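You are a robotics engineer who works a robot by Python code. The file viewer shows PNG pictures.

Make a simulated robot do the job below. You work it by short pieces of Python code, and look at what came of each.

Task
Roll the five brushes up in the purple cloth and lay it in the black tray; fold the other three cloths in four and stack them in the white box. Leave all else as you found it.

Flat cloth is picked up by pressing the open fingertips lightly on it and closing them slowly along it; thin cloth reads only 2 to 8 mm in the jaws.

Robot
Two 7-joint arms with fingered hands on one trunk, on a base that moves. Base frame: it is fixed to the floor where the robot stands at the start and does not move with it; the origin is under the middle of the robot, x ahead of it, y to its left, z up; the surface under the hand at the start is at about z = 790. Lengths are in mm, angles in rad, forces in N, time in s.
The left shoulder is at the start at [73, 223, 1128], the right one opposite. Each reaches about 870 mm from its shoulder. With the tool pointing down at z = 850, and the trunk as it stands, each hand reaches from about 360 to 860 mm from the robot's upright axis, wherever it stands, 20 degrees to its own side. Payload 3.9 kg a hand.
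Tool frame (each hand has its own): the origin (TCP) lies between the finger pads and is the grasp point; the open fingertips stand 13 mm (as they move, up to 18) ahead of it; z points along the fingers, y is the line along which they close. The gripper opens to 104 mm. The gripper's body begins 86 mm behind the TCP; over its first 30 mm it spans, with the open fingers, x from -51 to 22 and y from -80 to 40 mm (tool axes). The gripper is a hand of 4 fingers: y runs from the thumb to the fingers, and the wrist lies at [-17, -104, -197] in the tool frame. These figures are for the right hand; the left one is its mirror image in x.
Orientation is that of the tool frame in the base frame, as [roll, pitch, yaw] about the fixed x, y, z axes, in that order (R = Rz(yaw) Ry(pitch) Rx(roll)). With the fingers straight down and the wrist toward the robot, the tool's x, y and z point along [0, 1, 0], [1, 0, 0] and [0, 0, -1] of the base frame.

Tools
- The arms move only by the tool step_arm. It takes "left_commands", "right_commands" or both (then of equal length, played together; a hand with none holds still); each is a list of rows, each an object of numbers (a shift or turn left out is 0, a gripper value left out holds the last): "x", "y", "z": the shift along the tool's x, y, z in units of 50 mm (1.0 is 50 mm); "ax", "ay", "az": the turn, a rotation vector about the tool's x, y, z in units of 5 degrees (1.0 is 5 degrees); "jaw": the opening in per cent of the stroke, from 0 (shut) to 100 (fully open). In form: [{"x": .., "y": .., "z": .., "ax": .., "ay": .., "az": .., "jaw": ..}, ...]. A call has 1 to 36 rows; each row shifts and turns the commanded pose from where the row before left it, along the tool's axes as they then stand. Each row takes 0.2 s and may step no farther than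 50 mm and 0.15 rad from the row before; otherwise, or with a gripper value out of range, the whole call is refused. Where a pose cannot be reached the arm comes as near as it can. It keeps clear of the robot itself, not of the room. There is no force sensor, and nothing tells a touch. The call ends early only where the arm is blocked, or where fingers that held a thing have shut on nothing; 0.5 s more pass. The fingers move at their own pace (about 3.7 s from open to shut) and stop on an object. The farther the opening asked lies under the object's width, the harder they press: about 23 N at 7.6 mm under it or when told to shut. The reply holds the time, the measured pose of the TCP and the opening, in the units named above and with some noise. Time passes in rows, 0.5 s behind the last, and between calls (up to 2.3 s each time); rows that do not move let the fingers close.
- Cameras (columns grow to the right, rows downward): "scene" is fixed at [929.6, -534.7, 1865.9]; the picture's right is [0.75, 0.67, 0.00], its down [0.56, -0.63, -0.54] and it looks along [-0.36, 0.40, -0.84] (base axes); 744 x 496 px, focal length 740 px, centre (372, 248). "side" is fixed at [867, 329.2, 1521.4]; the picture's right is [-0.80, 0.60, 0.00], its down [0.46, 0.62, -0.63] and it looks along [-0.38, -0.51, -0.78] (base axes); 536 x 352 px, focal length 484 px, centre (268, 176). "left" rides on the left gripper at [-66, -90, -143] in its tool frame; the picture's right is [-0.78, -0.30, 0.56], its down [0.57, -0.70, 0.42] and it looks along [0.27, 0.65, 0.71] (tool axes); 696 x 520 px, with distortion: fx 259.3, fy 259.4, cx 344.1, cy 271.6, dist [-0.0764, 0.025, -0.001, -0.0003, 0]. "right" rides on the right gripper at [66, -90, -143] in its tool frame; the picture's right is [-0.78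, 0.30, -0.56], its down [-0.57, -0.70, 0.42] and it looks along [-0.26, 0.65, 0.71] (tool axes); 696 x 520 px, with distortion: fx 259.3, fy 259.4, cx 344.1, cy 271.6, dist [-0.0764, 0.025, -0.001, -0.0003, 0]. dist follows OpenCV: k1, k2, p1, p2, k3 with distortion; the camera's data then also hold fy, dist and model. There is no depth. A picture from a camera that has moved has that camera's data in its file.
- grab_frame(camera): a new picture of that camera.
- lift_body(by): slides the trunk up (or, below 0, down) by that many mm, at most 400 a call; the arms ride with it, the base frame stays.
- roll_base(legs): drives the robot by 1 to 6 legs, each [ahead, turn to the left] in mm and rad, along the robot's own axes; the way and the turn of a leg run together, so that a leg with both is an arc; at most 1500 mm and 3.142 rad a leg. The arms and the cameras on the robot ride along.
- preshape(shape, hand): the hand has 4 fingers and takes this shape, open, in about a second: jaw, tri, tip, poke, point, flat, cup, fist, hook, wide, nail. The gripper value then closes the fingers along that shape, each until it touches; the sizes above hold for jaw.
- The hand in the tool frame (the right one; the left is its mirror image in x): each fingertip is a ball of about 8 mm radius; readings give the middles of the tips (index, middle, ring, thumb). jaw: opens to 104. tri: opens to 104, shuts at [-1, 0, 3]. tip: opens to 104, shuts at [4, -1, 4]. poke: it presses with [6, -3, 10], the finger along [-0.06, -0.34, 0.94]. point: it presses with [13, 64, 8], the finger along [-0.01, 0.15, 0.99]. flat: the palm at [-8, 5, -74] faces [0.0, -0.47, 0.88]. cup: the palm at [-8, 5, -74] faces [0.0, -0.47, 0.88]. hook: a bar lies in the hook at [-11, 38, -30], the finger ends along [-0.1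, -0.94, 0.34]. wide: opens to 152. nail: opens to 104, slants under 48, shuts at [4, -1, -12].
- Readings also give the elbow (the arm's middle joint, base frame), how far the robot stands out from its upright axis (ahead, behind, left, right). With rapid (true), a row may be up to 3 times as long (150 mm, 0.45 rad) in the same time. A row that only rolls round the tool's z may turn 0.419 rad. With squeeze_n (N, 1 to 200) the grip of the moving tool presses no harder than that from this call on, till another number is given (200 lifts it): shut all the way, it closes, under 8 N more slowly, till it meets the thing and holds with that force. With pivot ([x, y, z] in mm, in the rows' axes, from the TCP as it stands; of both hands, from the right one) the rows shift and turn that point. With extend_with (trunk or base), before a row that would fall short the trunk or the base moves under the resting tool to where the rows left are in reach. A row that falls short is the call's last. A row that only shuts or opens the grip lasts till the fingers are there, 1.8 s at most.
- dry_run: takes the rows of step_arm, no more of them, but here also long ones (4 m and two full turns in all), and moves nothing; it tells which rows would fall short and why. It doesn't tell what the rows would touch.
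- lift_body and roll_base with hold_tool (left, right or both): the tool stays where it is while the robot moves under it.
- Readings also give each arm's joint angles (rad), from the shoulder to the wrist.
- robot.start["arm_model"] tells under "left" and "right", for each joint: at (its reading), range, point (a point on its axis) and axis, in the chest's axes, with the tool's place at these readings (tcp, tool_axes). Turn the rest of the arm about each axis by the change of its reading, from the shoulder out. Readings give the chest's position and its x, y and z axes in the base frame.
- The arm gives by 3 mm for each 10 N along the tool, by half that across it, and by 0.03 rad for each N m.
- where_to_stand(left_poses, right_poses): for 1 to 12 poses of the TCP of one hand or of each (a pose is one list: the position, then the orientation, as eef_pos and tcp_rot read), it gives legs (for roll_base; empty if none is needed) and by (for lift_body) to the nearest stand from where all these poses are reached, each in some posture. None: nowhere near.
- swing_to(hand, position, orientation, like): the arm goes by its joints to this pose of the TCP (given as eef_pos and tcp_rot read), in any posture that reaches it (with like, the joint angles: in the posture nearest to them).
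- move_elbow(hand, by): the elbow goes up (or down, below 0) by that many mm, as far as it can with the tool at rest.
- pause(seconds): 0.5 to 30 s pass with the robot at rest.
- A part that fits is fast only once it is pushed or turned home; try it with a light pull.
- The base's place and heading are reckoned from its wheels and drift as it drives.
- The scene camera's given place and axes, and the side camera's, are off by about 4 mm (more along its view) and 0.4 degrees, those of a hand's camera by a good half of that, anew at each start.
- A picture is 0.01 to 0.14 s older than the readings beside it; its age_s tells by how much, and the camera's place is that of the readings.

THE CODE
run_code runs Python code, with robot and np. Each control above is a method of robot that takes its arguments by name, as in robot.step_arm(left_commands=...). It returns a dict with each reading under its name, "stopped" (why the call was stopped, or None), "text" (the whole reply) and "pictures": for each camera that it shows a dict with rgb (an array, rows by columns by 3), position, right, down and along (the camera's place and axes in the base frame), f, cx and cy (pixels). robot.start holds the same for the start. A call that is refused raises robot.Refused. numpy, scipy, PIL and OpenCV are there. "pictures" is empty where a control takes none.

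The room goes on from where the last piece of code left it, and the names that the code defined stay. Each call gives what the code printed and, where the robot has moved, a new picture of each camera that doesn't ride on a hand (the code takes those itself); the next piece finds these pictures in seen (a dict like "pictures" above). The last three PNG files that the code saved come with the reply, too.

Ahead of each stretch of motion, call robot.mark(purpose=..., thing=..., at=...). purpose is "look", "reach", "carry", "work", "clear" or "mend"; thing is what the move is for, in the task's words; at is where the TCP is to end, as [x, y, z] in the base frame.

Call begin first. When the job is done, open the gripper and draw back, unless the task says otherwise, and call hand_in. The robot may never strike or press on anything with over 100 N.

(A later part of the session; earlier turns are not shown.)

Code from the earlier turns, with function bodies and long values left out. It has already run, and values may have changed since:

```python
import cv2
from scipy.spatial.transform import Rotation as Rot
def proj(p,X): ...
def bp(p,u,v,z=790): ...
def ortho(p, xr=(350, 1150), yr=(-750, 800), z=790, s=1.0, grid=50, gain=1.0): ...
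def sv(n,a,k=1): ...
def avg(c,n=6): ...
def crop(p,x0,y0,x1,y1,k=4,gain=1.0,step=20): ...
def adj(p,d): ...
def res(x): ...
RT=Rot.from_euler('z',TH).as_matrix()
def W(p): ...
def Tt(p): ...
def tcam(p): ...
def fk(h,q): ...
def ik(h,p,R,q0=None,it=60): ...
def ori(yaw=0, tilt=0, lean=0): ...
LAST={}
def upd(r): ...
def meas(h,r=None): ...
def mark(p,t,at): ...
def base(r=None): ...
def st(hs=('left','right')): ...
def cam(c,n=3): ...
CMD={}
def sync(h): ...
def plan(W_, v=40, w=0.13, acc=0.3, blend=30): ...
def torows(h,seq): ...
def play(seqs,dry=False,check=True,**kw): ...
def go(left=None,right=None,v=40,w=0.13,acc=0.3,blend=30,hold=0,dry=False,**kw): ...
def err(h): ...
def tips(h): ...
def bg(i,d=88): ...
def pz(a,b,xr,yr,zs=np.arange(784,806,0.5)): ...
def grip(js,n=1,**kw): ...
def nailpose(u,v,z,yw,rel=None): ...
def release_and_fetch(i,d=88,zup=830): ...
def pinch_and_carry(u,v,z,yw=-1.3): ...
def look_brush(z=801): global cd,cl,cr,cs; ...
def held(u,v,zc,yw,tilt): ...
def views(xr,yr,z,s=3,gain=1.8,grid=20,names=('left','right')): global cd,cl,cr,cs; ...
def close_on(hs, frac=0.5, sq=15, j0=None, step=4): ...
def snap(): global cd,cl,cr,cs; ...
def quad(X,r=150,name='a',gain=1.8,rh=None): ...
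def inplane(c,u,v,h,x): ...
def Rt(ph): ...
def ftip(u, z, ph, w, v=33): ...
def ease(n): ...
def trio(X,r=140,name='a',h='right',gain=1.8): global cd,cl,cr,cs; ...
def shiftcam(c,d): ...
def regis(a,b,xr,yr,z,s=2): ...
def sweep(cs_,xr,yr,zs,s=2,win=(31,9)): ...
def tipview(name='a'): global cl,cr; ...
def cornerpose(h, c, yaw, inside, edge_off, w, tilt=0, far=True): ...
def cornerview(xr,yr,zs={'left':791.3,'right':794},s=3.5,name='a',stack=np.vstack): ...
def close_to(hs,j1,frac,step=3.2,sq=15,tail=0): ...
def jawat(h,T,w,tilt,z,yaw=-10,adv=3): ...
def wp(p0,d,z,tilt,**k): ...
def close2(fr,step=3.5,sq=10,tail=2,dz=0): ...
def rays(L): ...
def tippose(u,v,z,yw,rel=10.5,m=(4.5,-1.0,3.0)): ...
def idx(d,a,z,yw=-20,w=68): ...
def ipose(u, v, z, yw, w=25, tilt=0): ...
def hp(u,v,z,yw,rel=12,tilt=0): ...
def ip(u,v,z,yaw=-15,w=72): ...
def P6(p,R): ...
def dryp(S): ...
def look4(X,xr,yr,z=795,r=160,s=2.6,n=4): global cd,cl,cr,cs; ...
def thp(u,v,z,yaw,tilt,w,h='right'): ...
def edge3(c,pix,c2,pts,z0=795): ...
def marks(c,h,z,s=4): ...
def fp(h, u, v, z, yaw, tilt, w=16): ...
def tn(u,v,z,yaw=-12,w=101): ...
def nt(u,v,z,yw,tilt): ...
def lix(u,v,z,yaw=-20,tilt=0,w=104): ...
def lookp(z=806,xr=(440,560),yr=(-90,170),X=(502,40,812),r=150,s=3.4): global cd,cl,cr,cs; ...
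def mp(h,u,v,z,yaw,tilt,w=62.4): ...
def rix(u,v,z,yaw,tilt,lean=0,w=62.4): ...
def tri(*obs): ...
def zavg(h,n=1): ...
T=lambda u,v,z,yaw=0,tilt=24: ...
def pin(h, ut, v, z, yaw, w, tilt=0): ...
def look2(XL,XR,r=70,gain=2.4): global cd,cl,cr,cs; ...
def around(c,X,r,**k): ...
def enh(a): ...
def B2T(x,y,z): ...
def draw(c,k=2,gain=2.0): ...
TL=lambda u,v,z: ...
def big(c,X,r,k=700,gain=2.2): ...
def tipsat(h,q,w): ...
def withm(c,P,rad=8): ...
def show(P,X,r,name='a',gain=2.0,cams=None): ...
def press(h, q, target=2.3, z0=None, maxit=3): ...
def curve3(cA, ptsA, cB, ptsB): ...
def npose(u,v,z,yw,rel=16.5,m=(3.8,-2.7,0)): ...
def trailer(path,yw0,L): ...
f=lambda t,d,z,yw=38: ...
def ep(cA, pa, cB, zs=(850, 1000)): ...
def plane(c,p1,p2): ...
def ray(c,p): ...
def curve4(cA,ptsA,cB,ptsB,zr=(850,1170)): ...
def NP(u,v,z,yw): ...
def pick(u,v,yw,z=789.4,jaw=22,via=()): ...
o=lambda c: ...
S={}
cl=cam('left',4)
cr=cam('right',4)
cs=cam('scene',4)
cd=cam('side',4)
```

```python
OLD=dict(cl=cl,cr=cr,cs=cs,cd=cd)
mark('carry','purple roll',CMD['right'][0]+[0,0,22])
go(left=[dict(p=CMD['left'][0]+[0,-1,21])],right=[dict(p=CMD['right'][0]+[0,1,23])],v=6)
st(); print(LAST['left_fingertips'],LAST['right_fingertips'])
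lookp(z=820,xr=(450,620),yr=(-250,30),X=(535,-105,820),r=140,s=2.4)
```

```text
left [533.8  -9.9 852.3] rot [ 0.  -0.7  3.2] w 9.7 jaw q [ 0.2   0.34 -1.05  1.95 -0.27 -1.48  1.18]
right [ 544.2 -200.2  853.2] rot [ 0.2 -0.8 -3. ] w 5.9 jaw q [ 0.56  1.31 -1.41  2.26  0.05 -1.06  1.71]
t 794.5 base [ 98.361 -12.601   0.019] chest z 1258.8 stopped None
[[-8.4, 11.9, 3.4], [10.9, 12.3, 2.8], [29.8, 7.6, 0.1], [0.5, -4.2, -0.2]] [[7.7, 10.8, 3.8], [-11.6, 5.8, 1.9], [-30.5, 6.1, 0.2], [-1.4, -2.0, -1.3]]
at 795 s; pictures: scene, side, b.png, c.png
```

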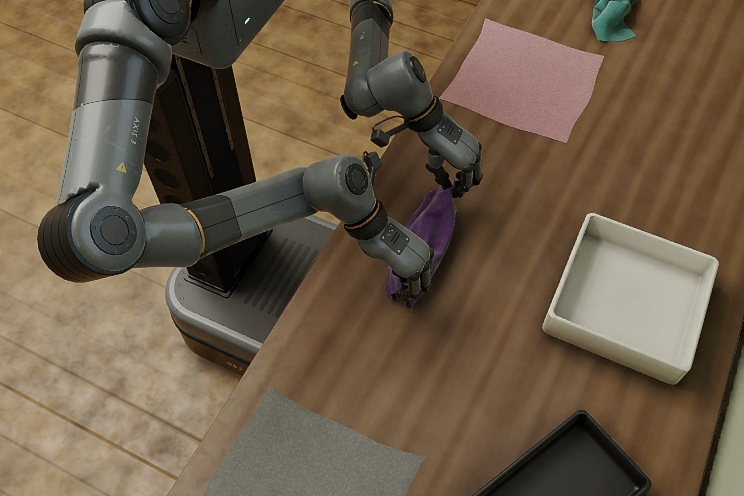

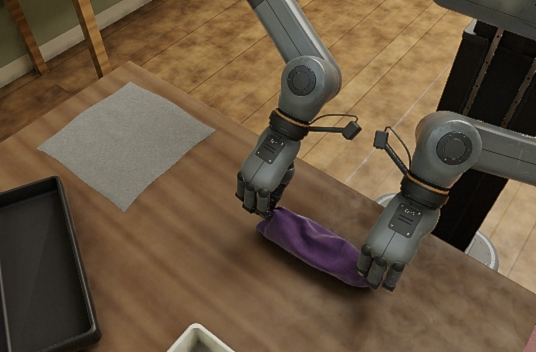

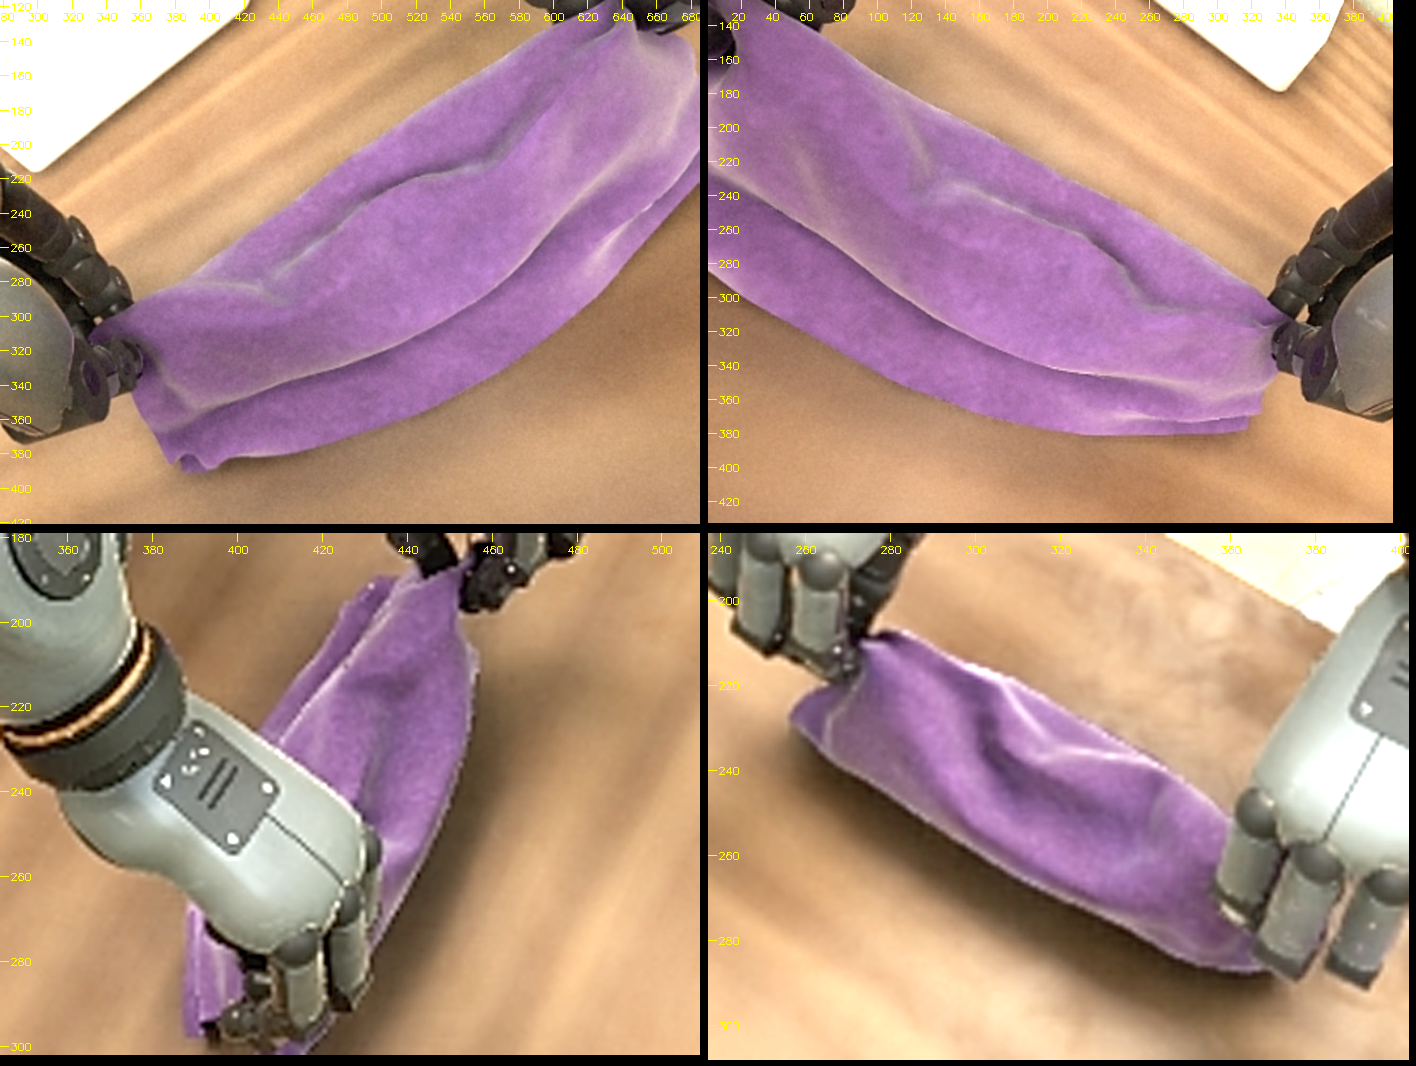

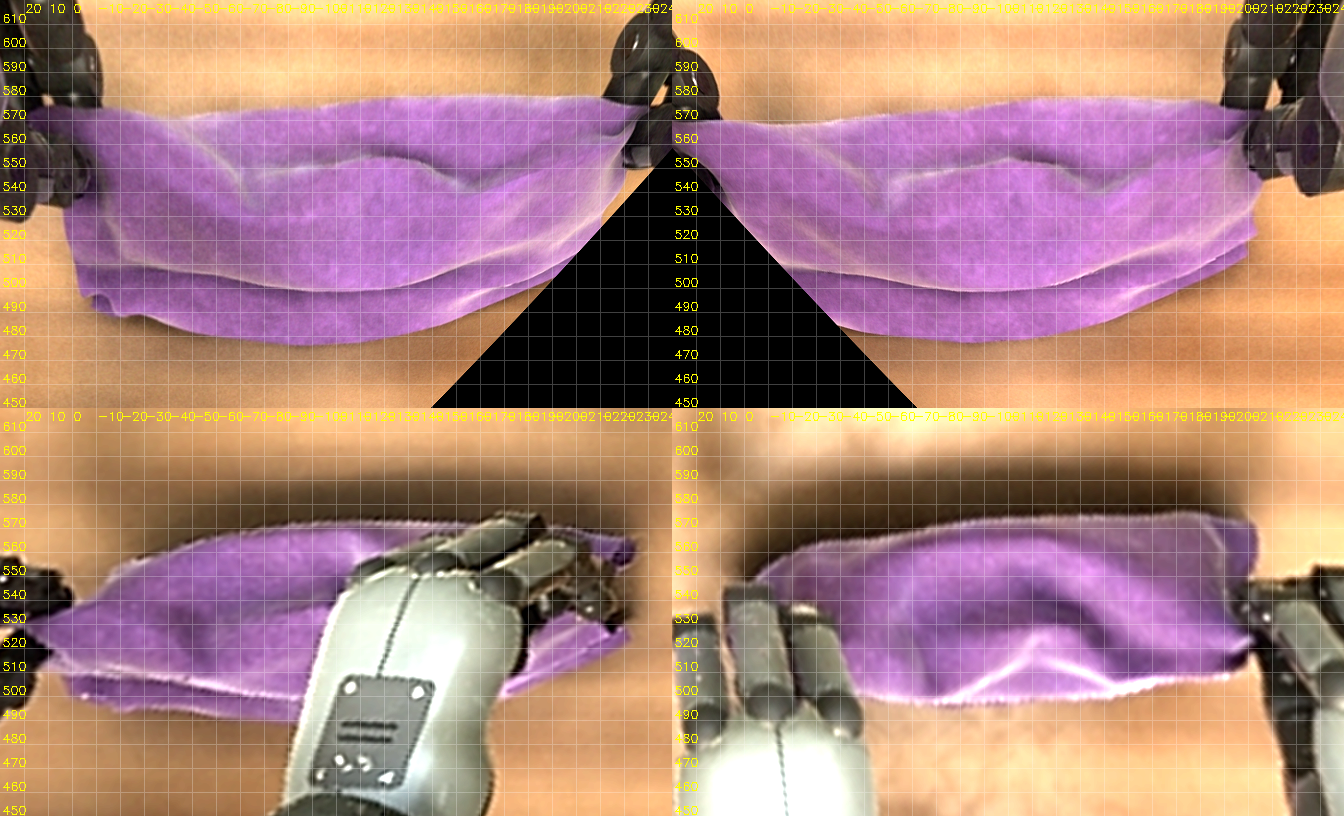

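```python
cl=cam('left',8); cr=cam('right',8); cs=cam('scene',10); cd=cam('side',10)
quad(np.array([540,-205,820.]),r=62,name='a',gain=3.6)
quad(np.array([535,-10,820.]),r=62,name='b',gain=3.6)
```

```text
at 795 s; pictures: a.png, b.png
```

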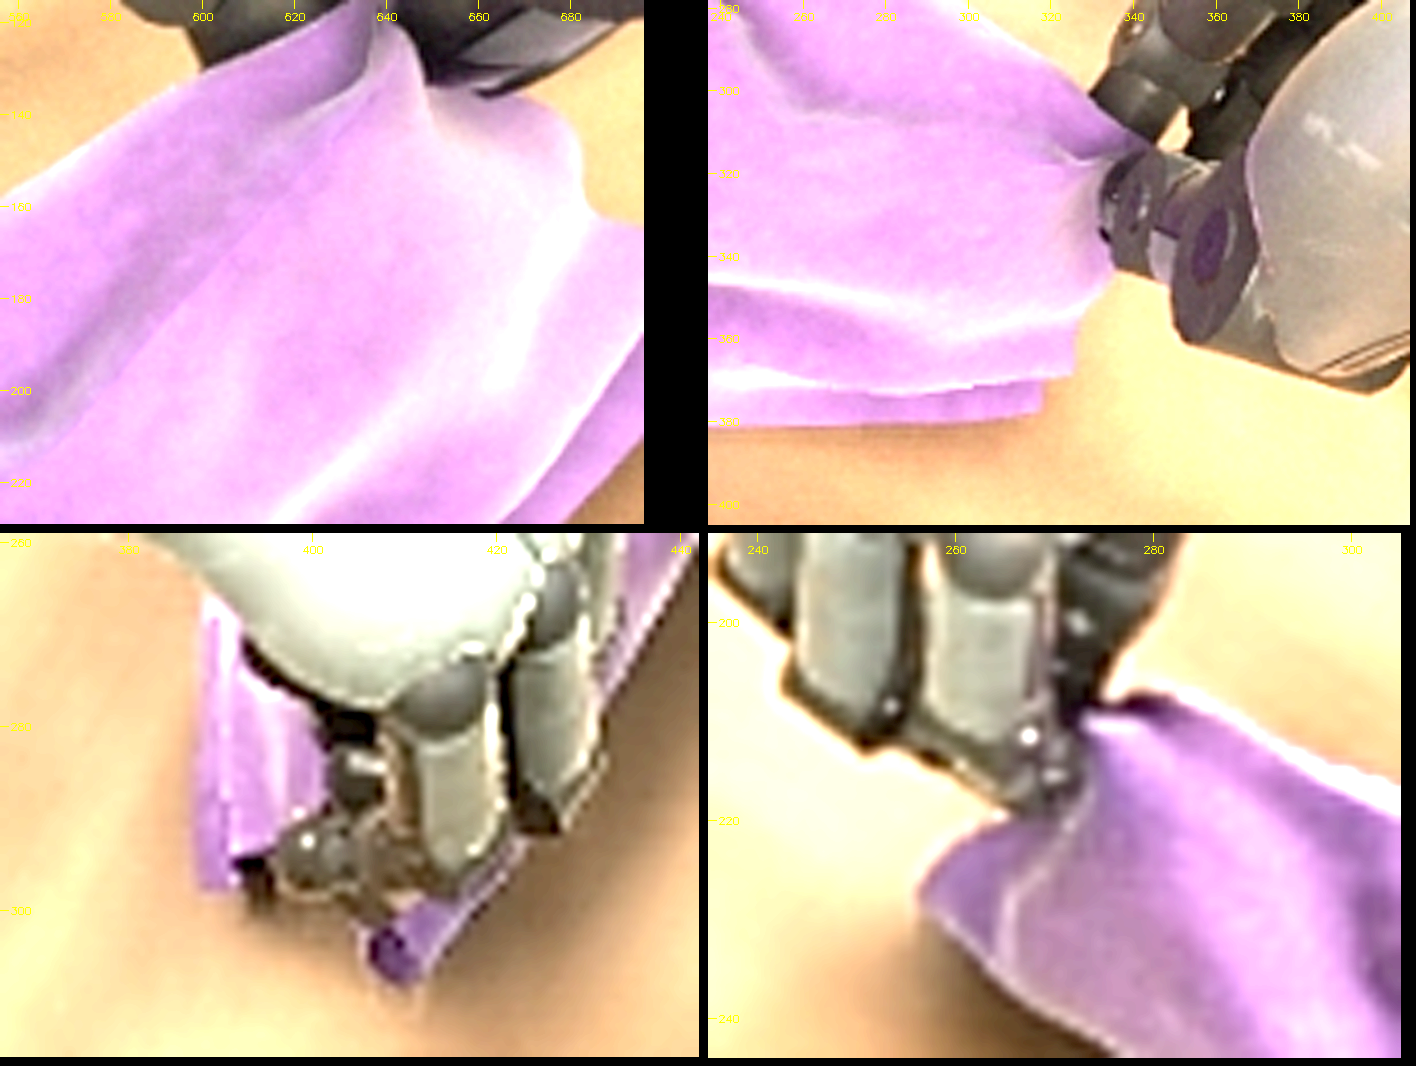

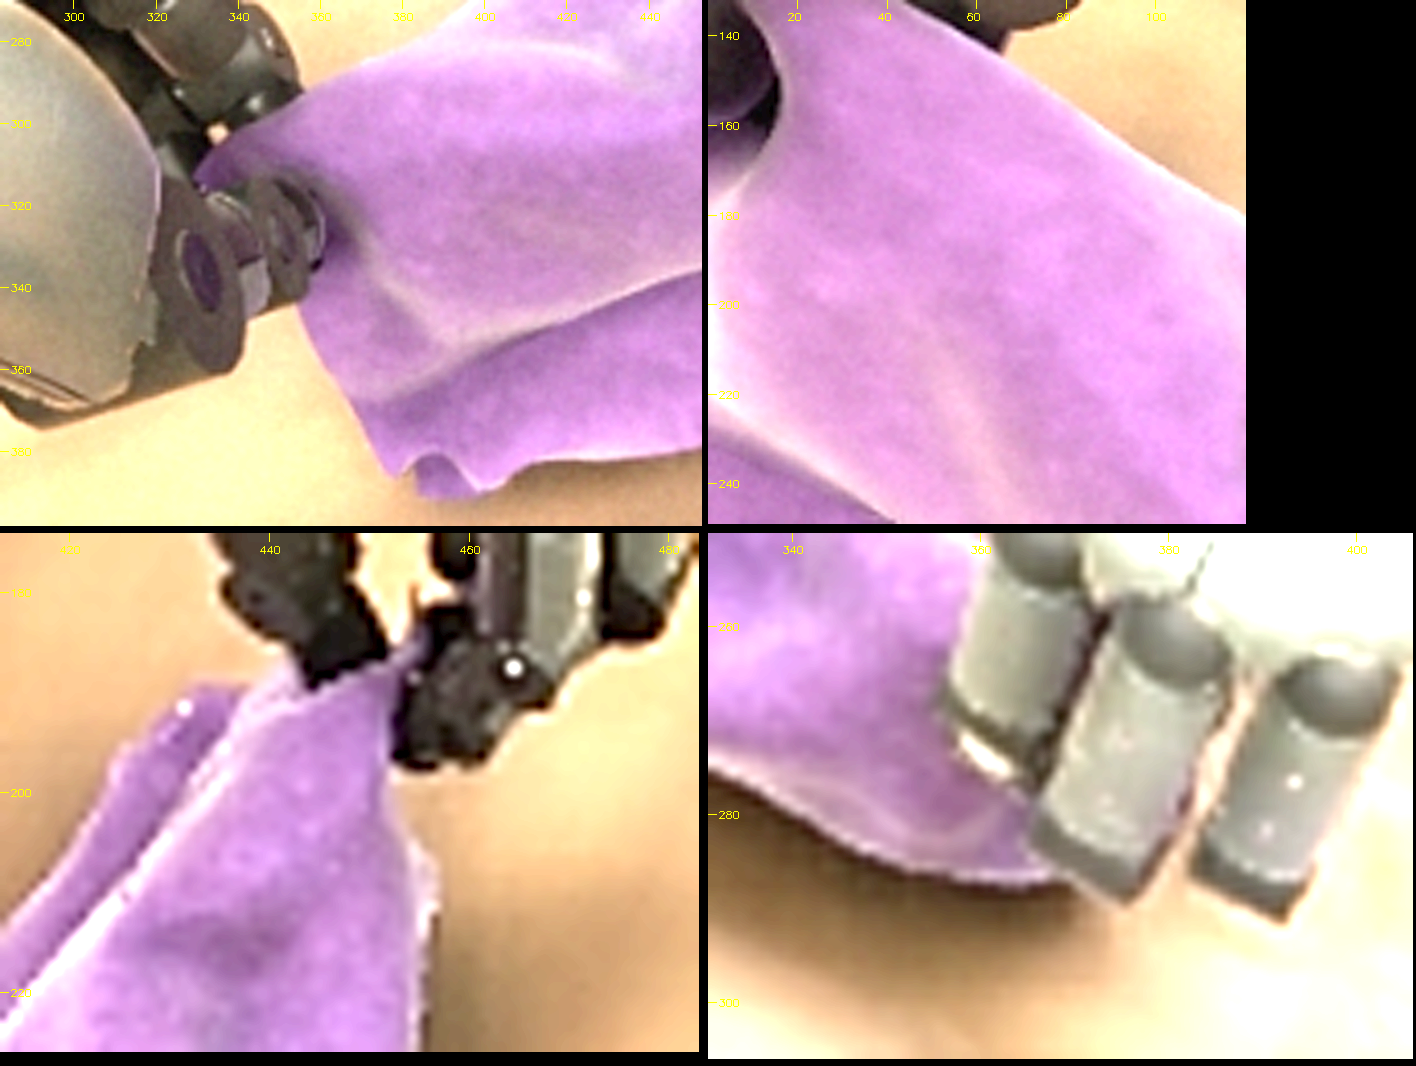

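```python
OLD=dict(cl=cl,cr=cr,cs=cs,cd=cd)
mark('carry','purple roll',CMD['right'][0]+[0,0,18])
go(left=[dict(p=CMD['left'][0]+[0,0,18])],right=[dict(p=CMD['right'][0]+[0,0,18])],v=6)
st(); print(LAST['left_fingertips'],LAST['right_fingertips'])
cl=cam('left',4); cr=cam('right',4); cs=cam('scene',6); cd=cam('side',6)
g=lambda im,k=2.0:(255*np.clip(im/255.*k,0,1)**0.8).astype(np.uint8)
up=lambda im,k:cv2.resize(im,None,fx=k,fy=k,interpolation=cv2.INTER_CUBIC)
sv('a',np.vstack([np.hstack([up(g(OLD['cl']['rgb'][100:420,320:696]),1.9),up(g(OLD['cr']['rgb'][100:420,0:376]),1.9)]),np.hstack([up(g(cl['rgb'][100:420,320:696]),1.9),up(g(cr['rgb'][100:420,0:376]),1.9)])]))
sv('b',np.vstack([np.hstack([up(g(OLD['cs']['rgb'][165:325,350:500],2.6),4),up(g(OLD['cd']['rgb'][170:330,225:415],2.6),4)]),np.hstack([up(g(cs['rgb'][165:325,350:500],2.6),4),up(g(cd['rgb'][170:330,225:415],2.6),4)])]))
```

```text
left [533.7 -10.3 869.9] rot [ 0.  -0.7  3.3] w 9.7 jaw q [ 0.22  0.34 -1.05  1.99 -0.26 -1.53  1.17]
right [ 544.2 -200.3  870.1] rot [ 0.2 -0.8 -3. ] w 5.9 jaw q [ 0.58  1.34 -1.39  2.31  0.08 -1.08  1.7 ]
t 795.9 base [ 98.361 -12.601   0.019] chest z 1259.3 stopped None
[[-8.4, 11.9, 3.4], [11.0, 11.0, 2.9], [29.8, 7.6, 0.1], [0.5, -4.2, -0.2]] [[7.7, 10.8, 3.8], [-11.6, 5.8, 1.9], [-30.5, 6.1, 0.2], [-1.4, -2.0, -1.3]]
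at 797 s; pictures: scene, side, a.png, b.png
```

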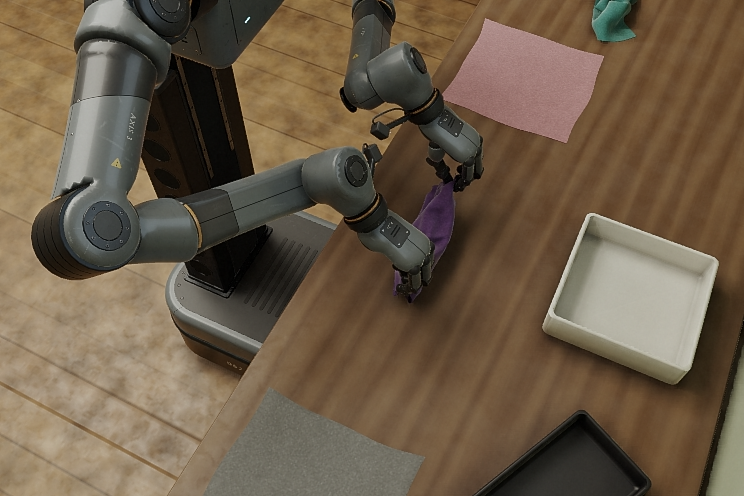

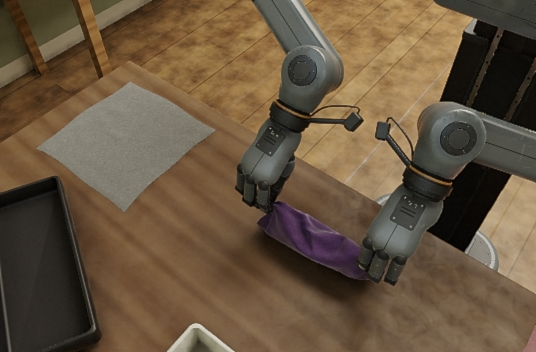

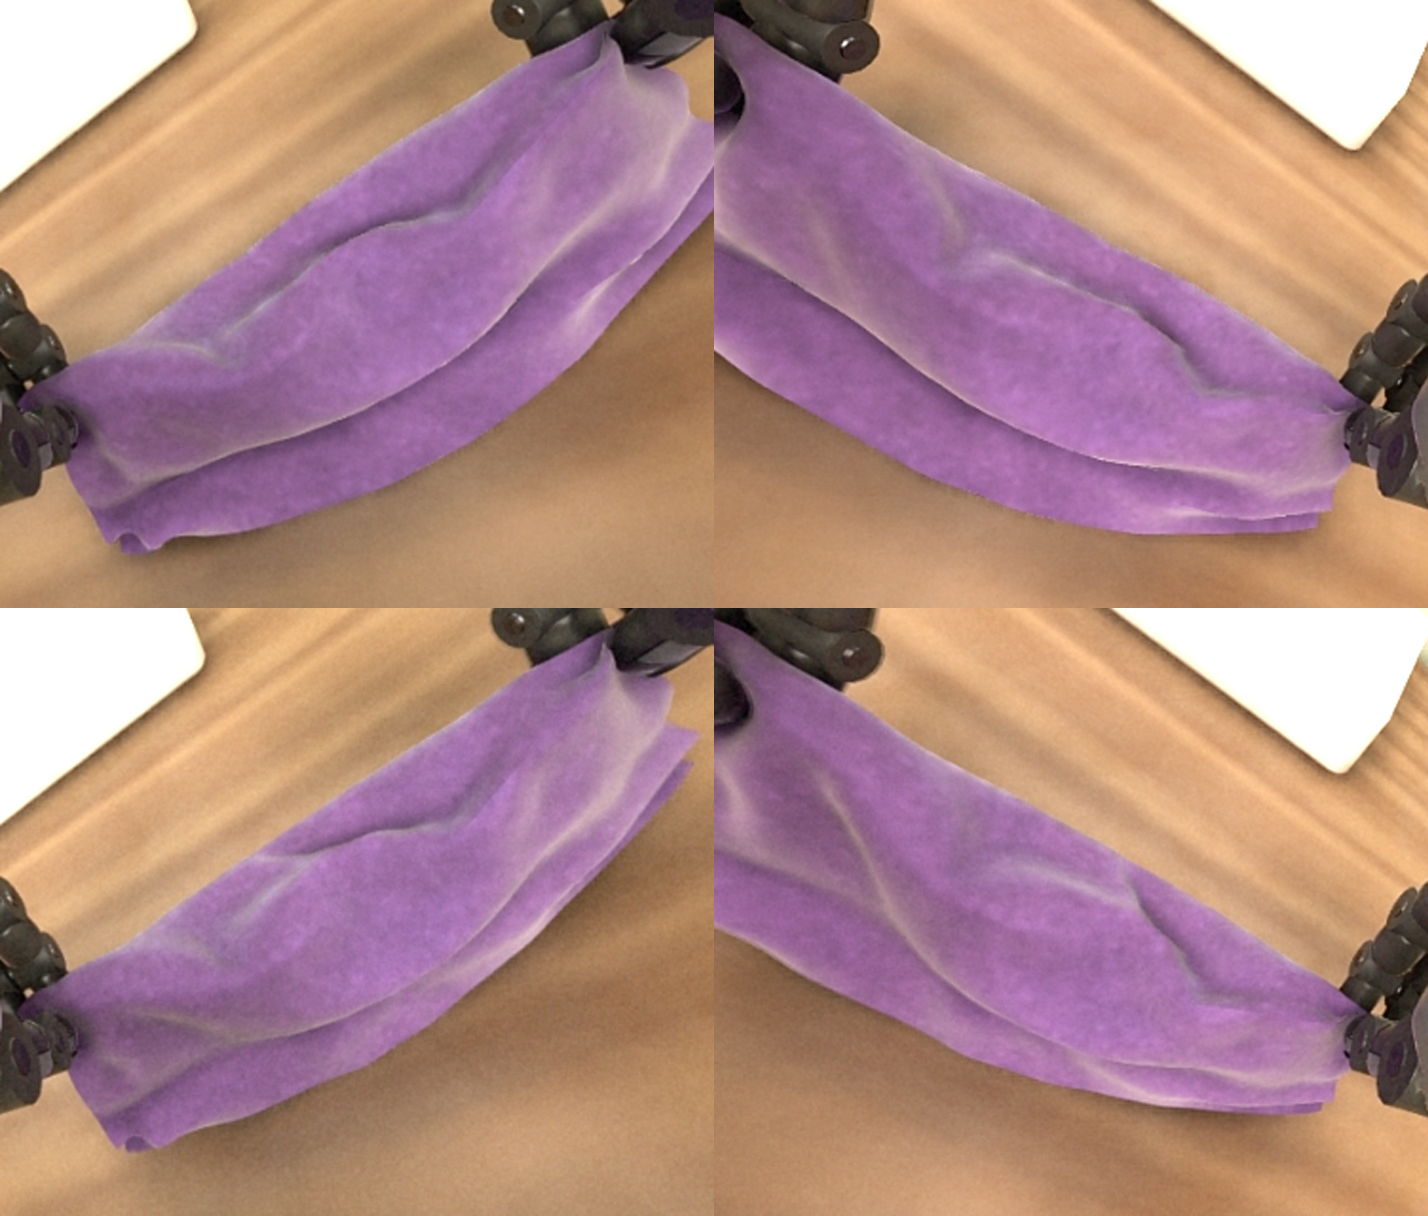

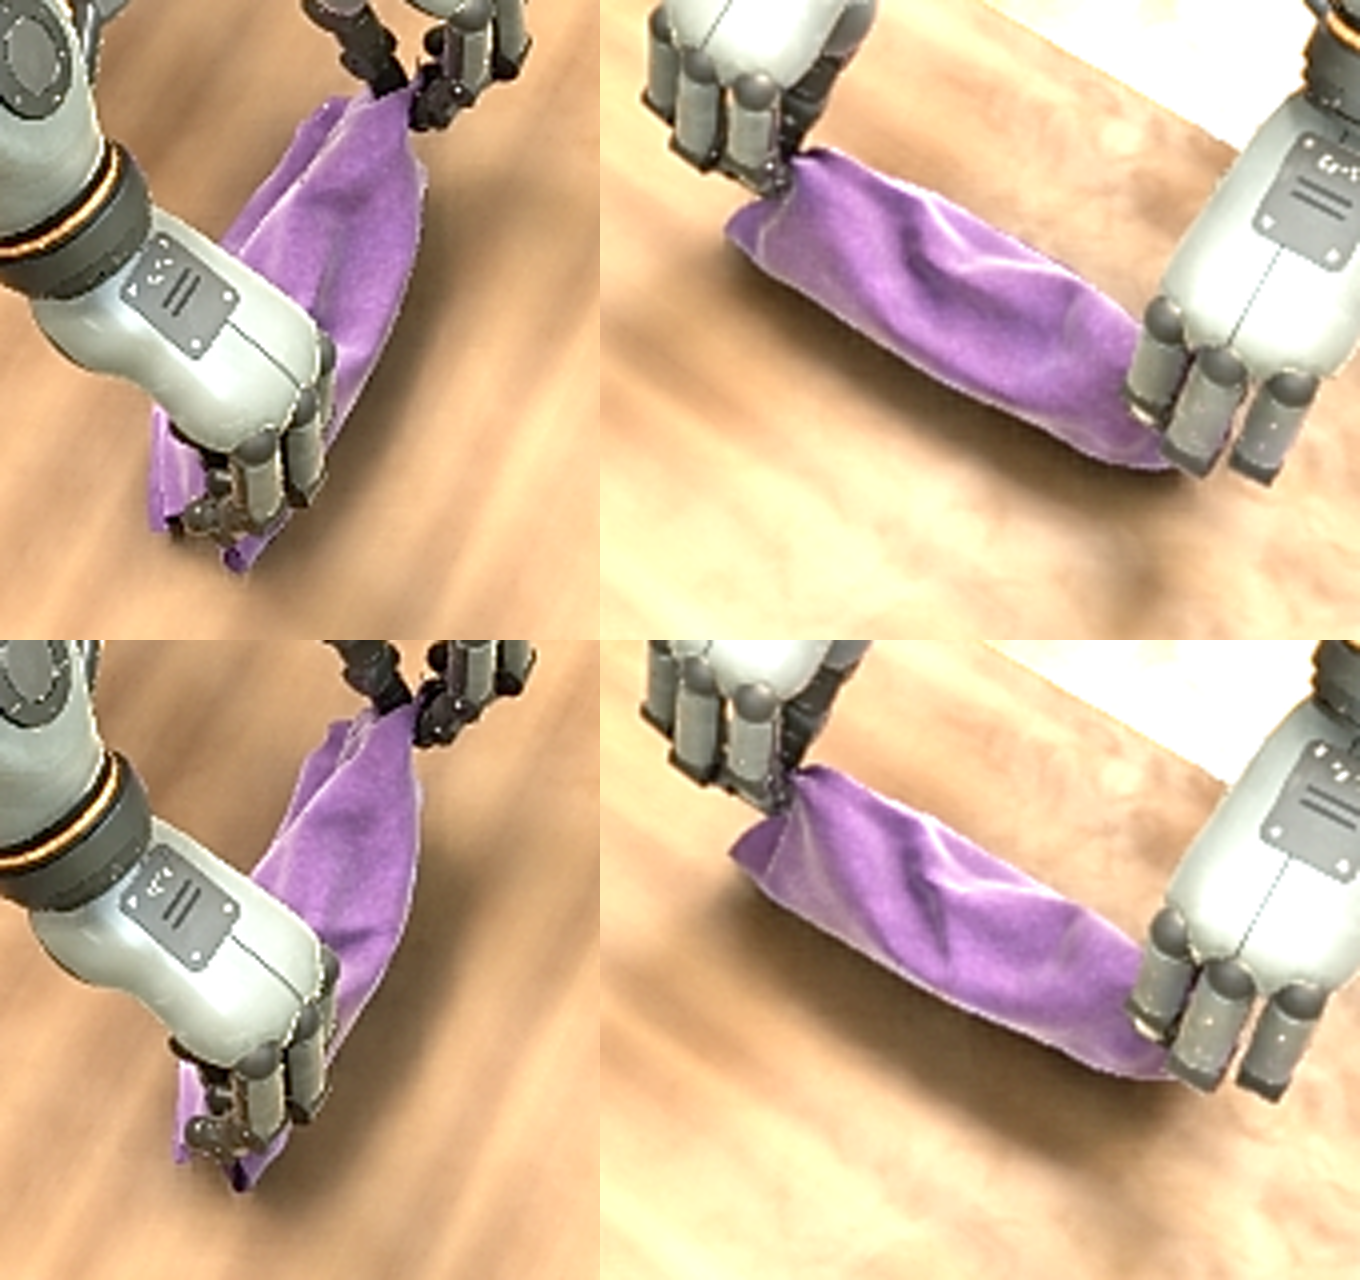

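```python
o=lambda c:ortho(c,(450,620),(-250,30),797,2.4,gain=2.6,grid=10)
sv('c',np.vstack([np.hstack([o(cl),o(cr)]),np.hstack([o(cs),o(cd)])]))
quad(np.array([540,-205,830.]),r=62,name='a',gain=3.2)
print(cl['position'],cr['position'],cs['position'],cd['position'])
```

```text
[ 446.0662772   -82.68545503 1011.15      ] [ 454.27408762 -129.32945891 1012.675     ] [ 755.97635744 -761.8964318  1867.28975905] [ 920.23413519   85.58464004 1520.22363901]
at 797 s; pictures: c.png, a.png
```

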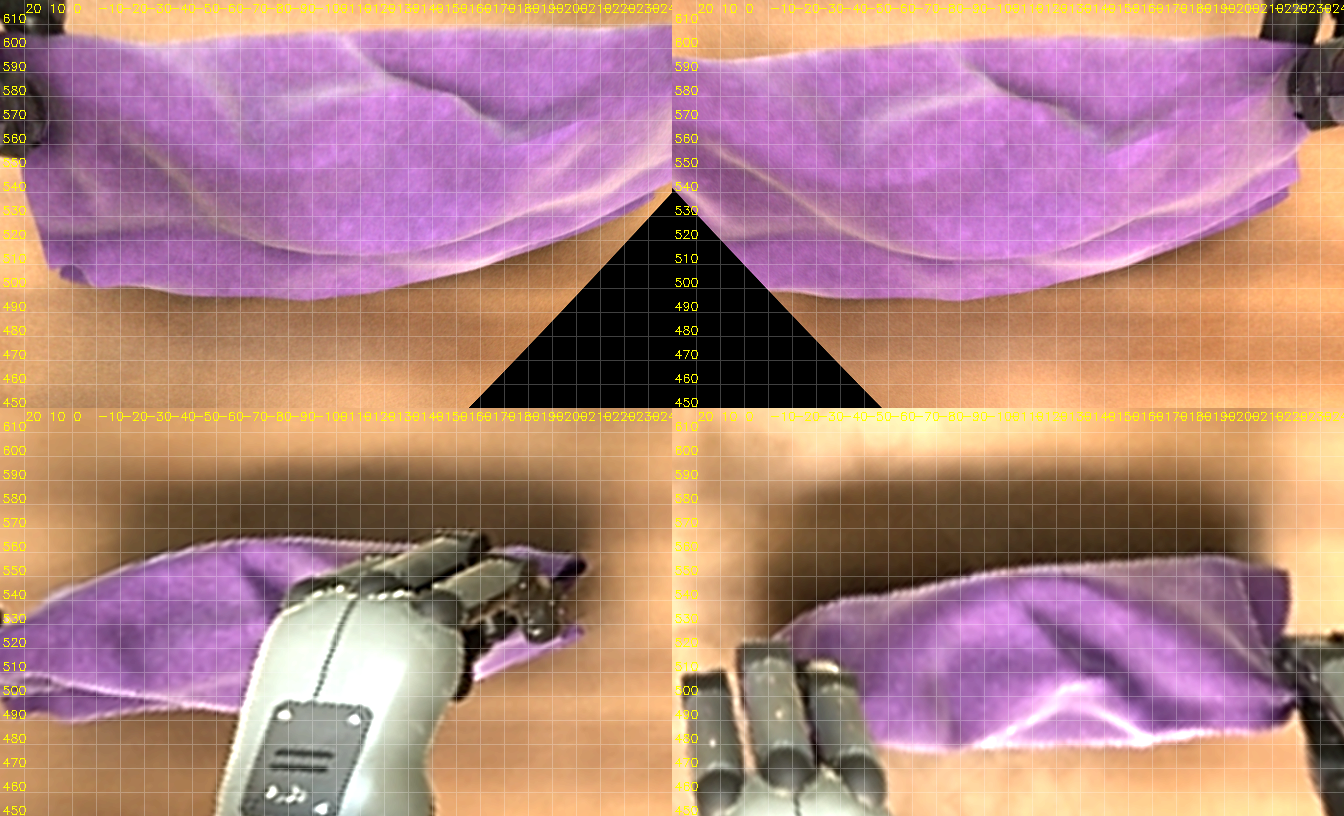

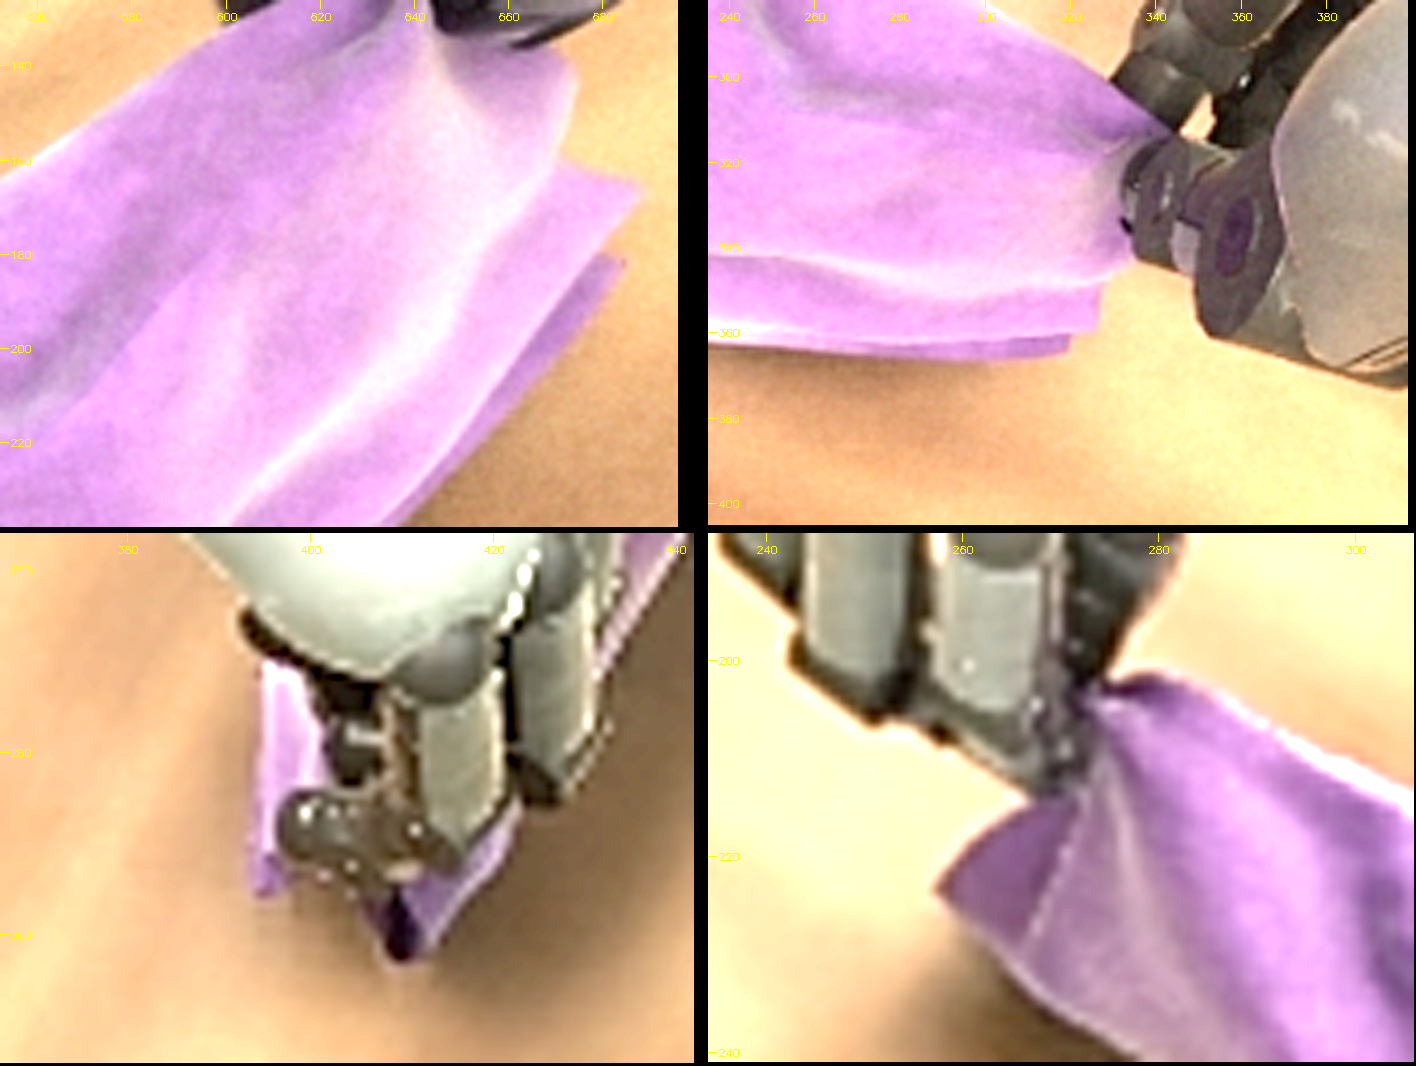

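```python
mark('carry','purple roll',CMD['right'][0]+[0,0,22])
go(left=[dict(p=CMD['left'][0]+[0,0,22])],right=[dict(p=CMD['right'][0]+[0,0,22])],v=8)
st(); print(LAST['left_fingertips'],LAST['right_fingertips'])
def Rz(a): return Rot.from_euler('z',a,degrees=True).as_matrix()
def pairnow():
    pl,pr=CMD['left'][0],CMD['right'][0]; d=pl-pr
    return (pl+pr)/2, np.degrees(np.arctan2(-d[0],d[1]))
def pair(mid,yaw):
    m,y=pairnow(); Q=Rz(yaw-y)
    return [dict(p=np.array(mid,float)+Q@(CMD[h][0]-m),R=Q@CMD[h][1]) for h in ('left','right')]
print(pairnow())
cl=cam('left',4); cr=cam('right',4); cs=cam('scene',6); cd=cam('side',6)
sv('b',np.hstack([up(g(cs['rgb'][165:325,350:500],2.6),4),up(g(cd['rgb'][170:330,225:415],2.6),4)]))
sv('c',np.hstack([ortho(cs,(650,1050),(-700,-200),833,1.6,gain=2.5),ortho(cd,(650,1050),(-700,-200),833,1.6,gain=2.5)]))
```

```text
left [534.1 -10.4 892. ] rot [-0.1 -0.7  3.2] w 9.7 jaw q [ 0.23  0.32 -1.03  2.03 -0.24 -1.59  1.14]
right [ 543.8 -200.4  892.3] rot [ 0.1 -0.8 -3. ] w 5.9 jaw q [ 0.62  1.38 -1.39  2.37  0.14 -1.09  1.69]
t 797.7 base [ 98.361 -12.601   0.019] chest z 1259.5 stopped None
[[-8.4, 11.9, 3.4], [11.0, 11.0, 2.9], [29.8, 7.6, 0.1], [0.5, -4.2, -0.2]] [[7.7, 10.8, 3.8], [-11.6, 5.8, 1.9], [-30.5, 6.1, 0.2], [-1.4, -2.0, -1.3]]
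(array([ 538.35696739, -104.5       ,  891.6       ]), np.float64(3.6274628907295785))
at 798 s; pictures: scene, side, b.png, c.png
```

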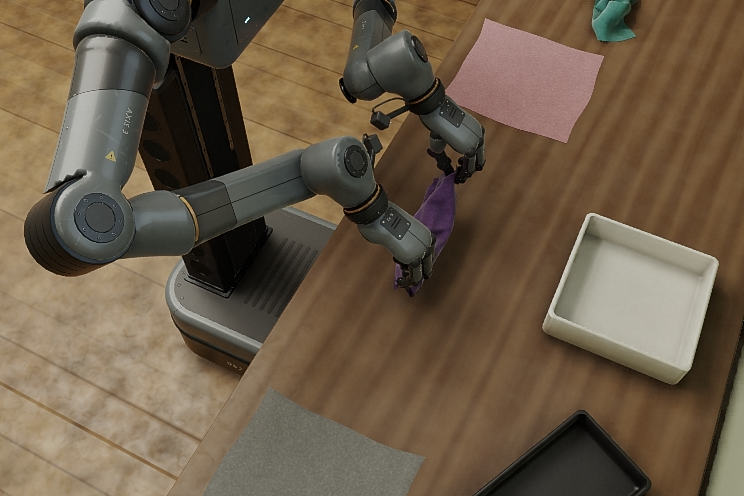

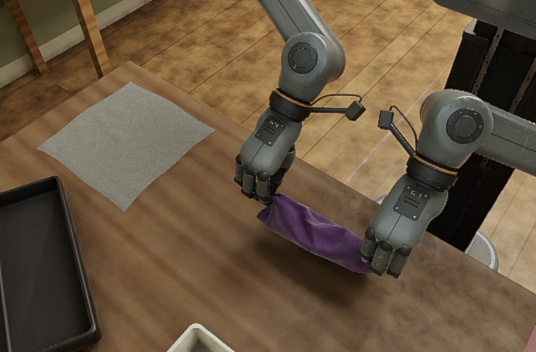

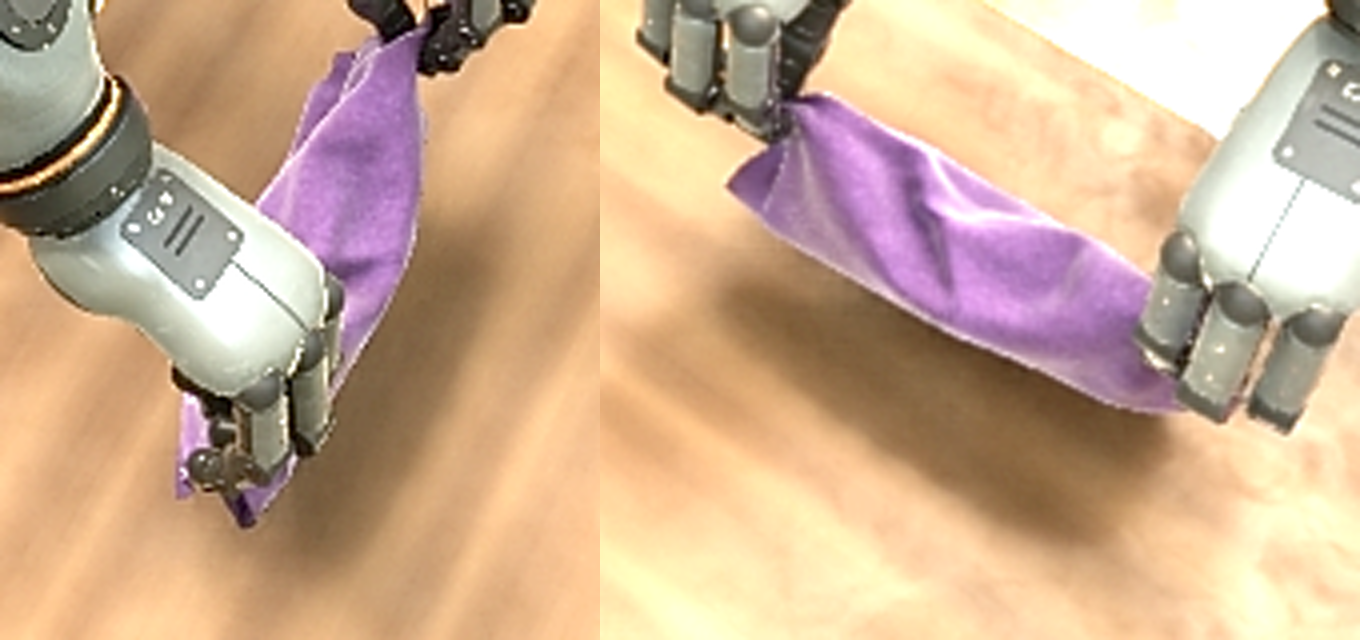

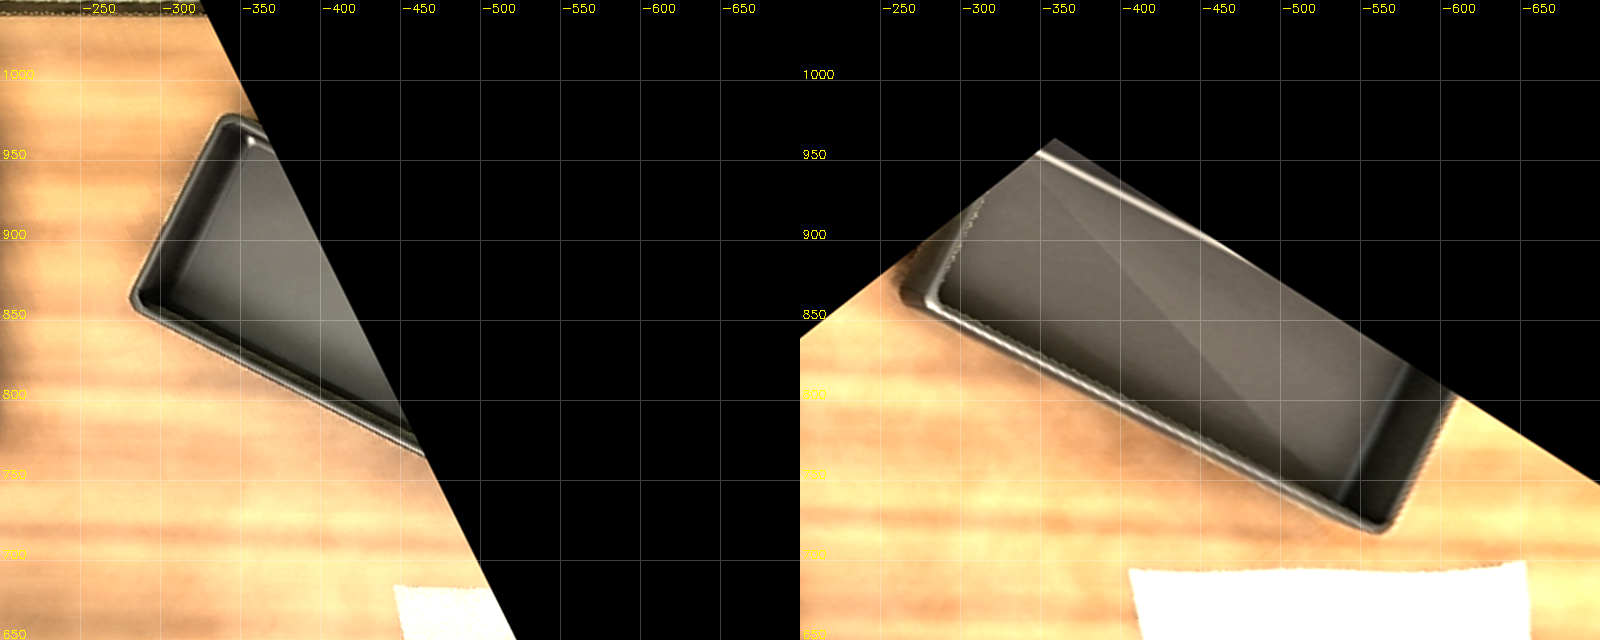

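```python
def P6(q): return list(map(float,np.r_[W(q['p']),Rot.from_matrix(RT@q['R']).as_euler('xyz')]))
TC=np.array([849,-452,0.]); TF=np.array([np.cos(np.radians(-26.5)),np.sin(np.radians(-26.5)),0])
a=pair(TC+TF*22+[0,0,815],-26.5); b=pair(TC+[0,0,935],-26.5)
r=robot.where_to_stand(left_poses=[P6(a[0]),P6(b[0])],right_poses=[P6(a[1]),P6(b[1])]); print(r['text'][:600])
print([q['p'].round() for q in a])
print({k:v for k,v in LAST.items() if 'stands out' in k or 'ahead' in k or 'elbow' in k})
```

```text
legs: [[0.0, -0.785], [424.3, 0.0], [0.0, 0.785]]
by: 0.0
[array([ 911., -377.,  814.]), array([ 826., -547.,  816.])]
{'left_elbow': [162.1, 333.2, 988.0], 'right_elbow': [406.1, -406.9, 1212.0], 'stands out': [500.0, 240.0, 360.0, 560.0]}
at 798 s; pictures: scene, side
```

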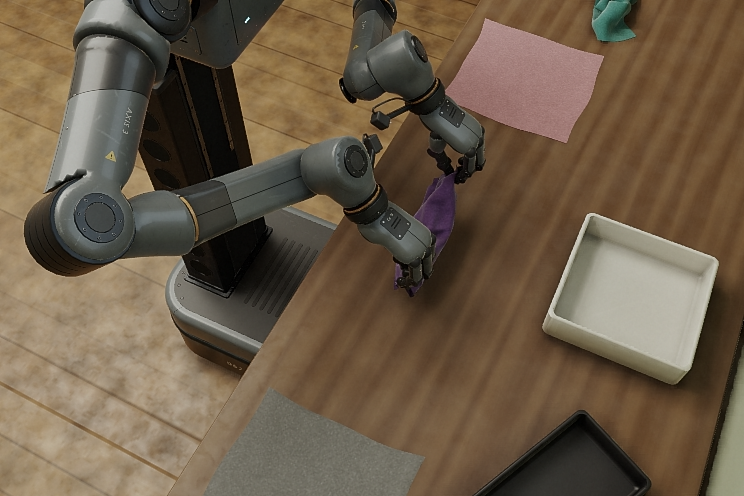

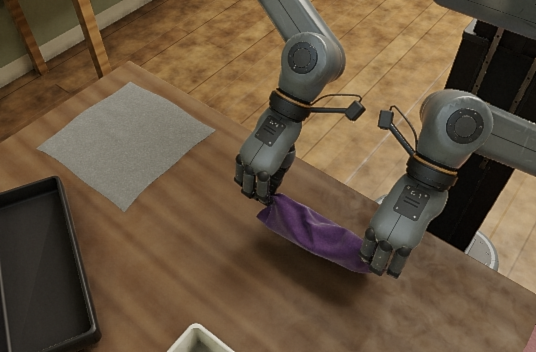

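```python
def asif(q,S,dz=0):
    # the pose that stands to the present base as q stands to a base at S=(u,v,heading)
    b=base(); Q=Rz(np.degrees(b[2]-S[2]))
    return dict(p=np.array([b[0],b[1],0])+Q@(np.array(q['p'],float)-[S[0],S[1],0])-[0,0,dz],R=Q@q['R'])
def arc(b,L,a):
    if abs(a)<1e-6: return np.array([b[0]+L*np.cos(b[2]),b[1]+L*np.sin(b[2]),b[2]])
    r=L/a; return np.array([b[0]+r*(np.sin(b[2]+a)-np.sin(b[2])),b[1]-r*(np.cos(b[2]+a)-np.cos(b[2])),b[2]+a])
for L,an in ((150,-0.53),(152,-0.62),(155,-0.7)):
    S_=arc(base(),L,an); print(S_.round(3))
    seq=[pair(TC-TF*110+[0,0,930],-26.5),pair(TC-TF*15+[0,0,930],-26.5),pair(TC-TF*15+[0,0,865],-26.5),pair(TC+TF*25+[0,0,812],-26.5)]
    d=dryp({h:[(asif(s[i],S_)['p'],asif(s[i],S_)['R']) for s in seq] for i,h in enumerate(('left','right'))})
```

```text
[242.147 -48.709  -0.511]
every row is in reach
[241.648 -55.522  -0.601]
every row is in reach
[241.971 -61.958  -0.681]
right hand would fall short: row 4 (row 4: the arm is stretched; short by 16.0 mm and 0.0 rad; the last pose is in reach with the trunk moved by -50.0 mm; with extend_with the robot looks for a place from which the rows are in reach)
at 798 s; pictures: scene, side
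```

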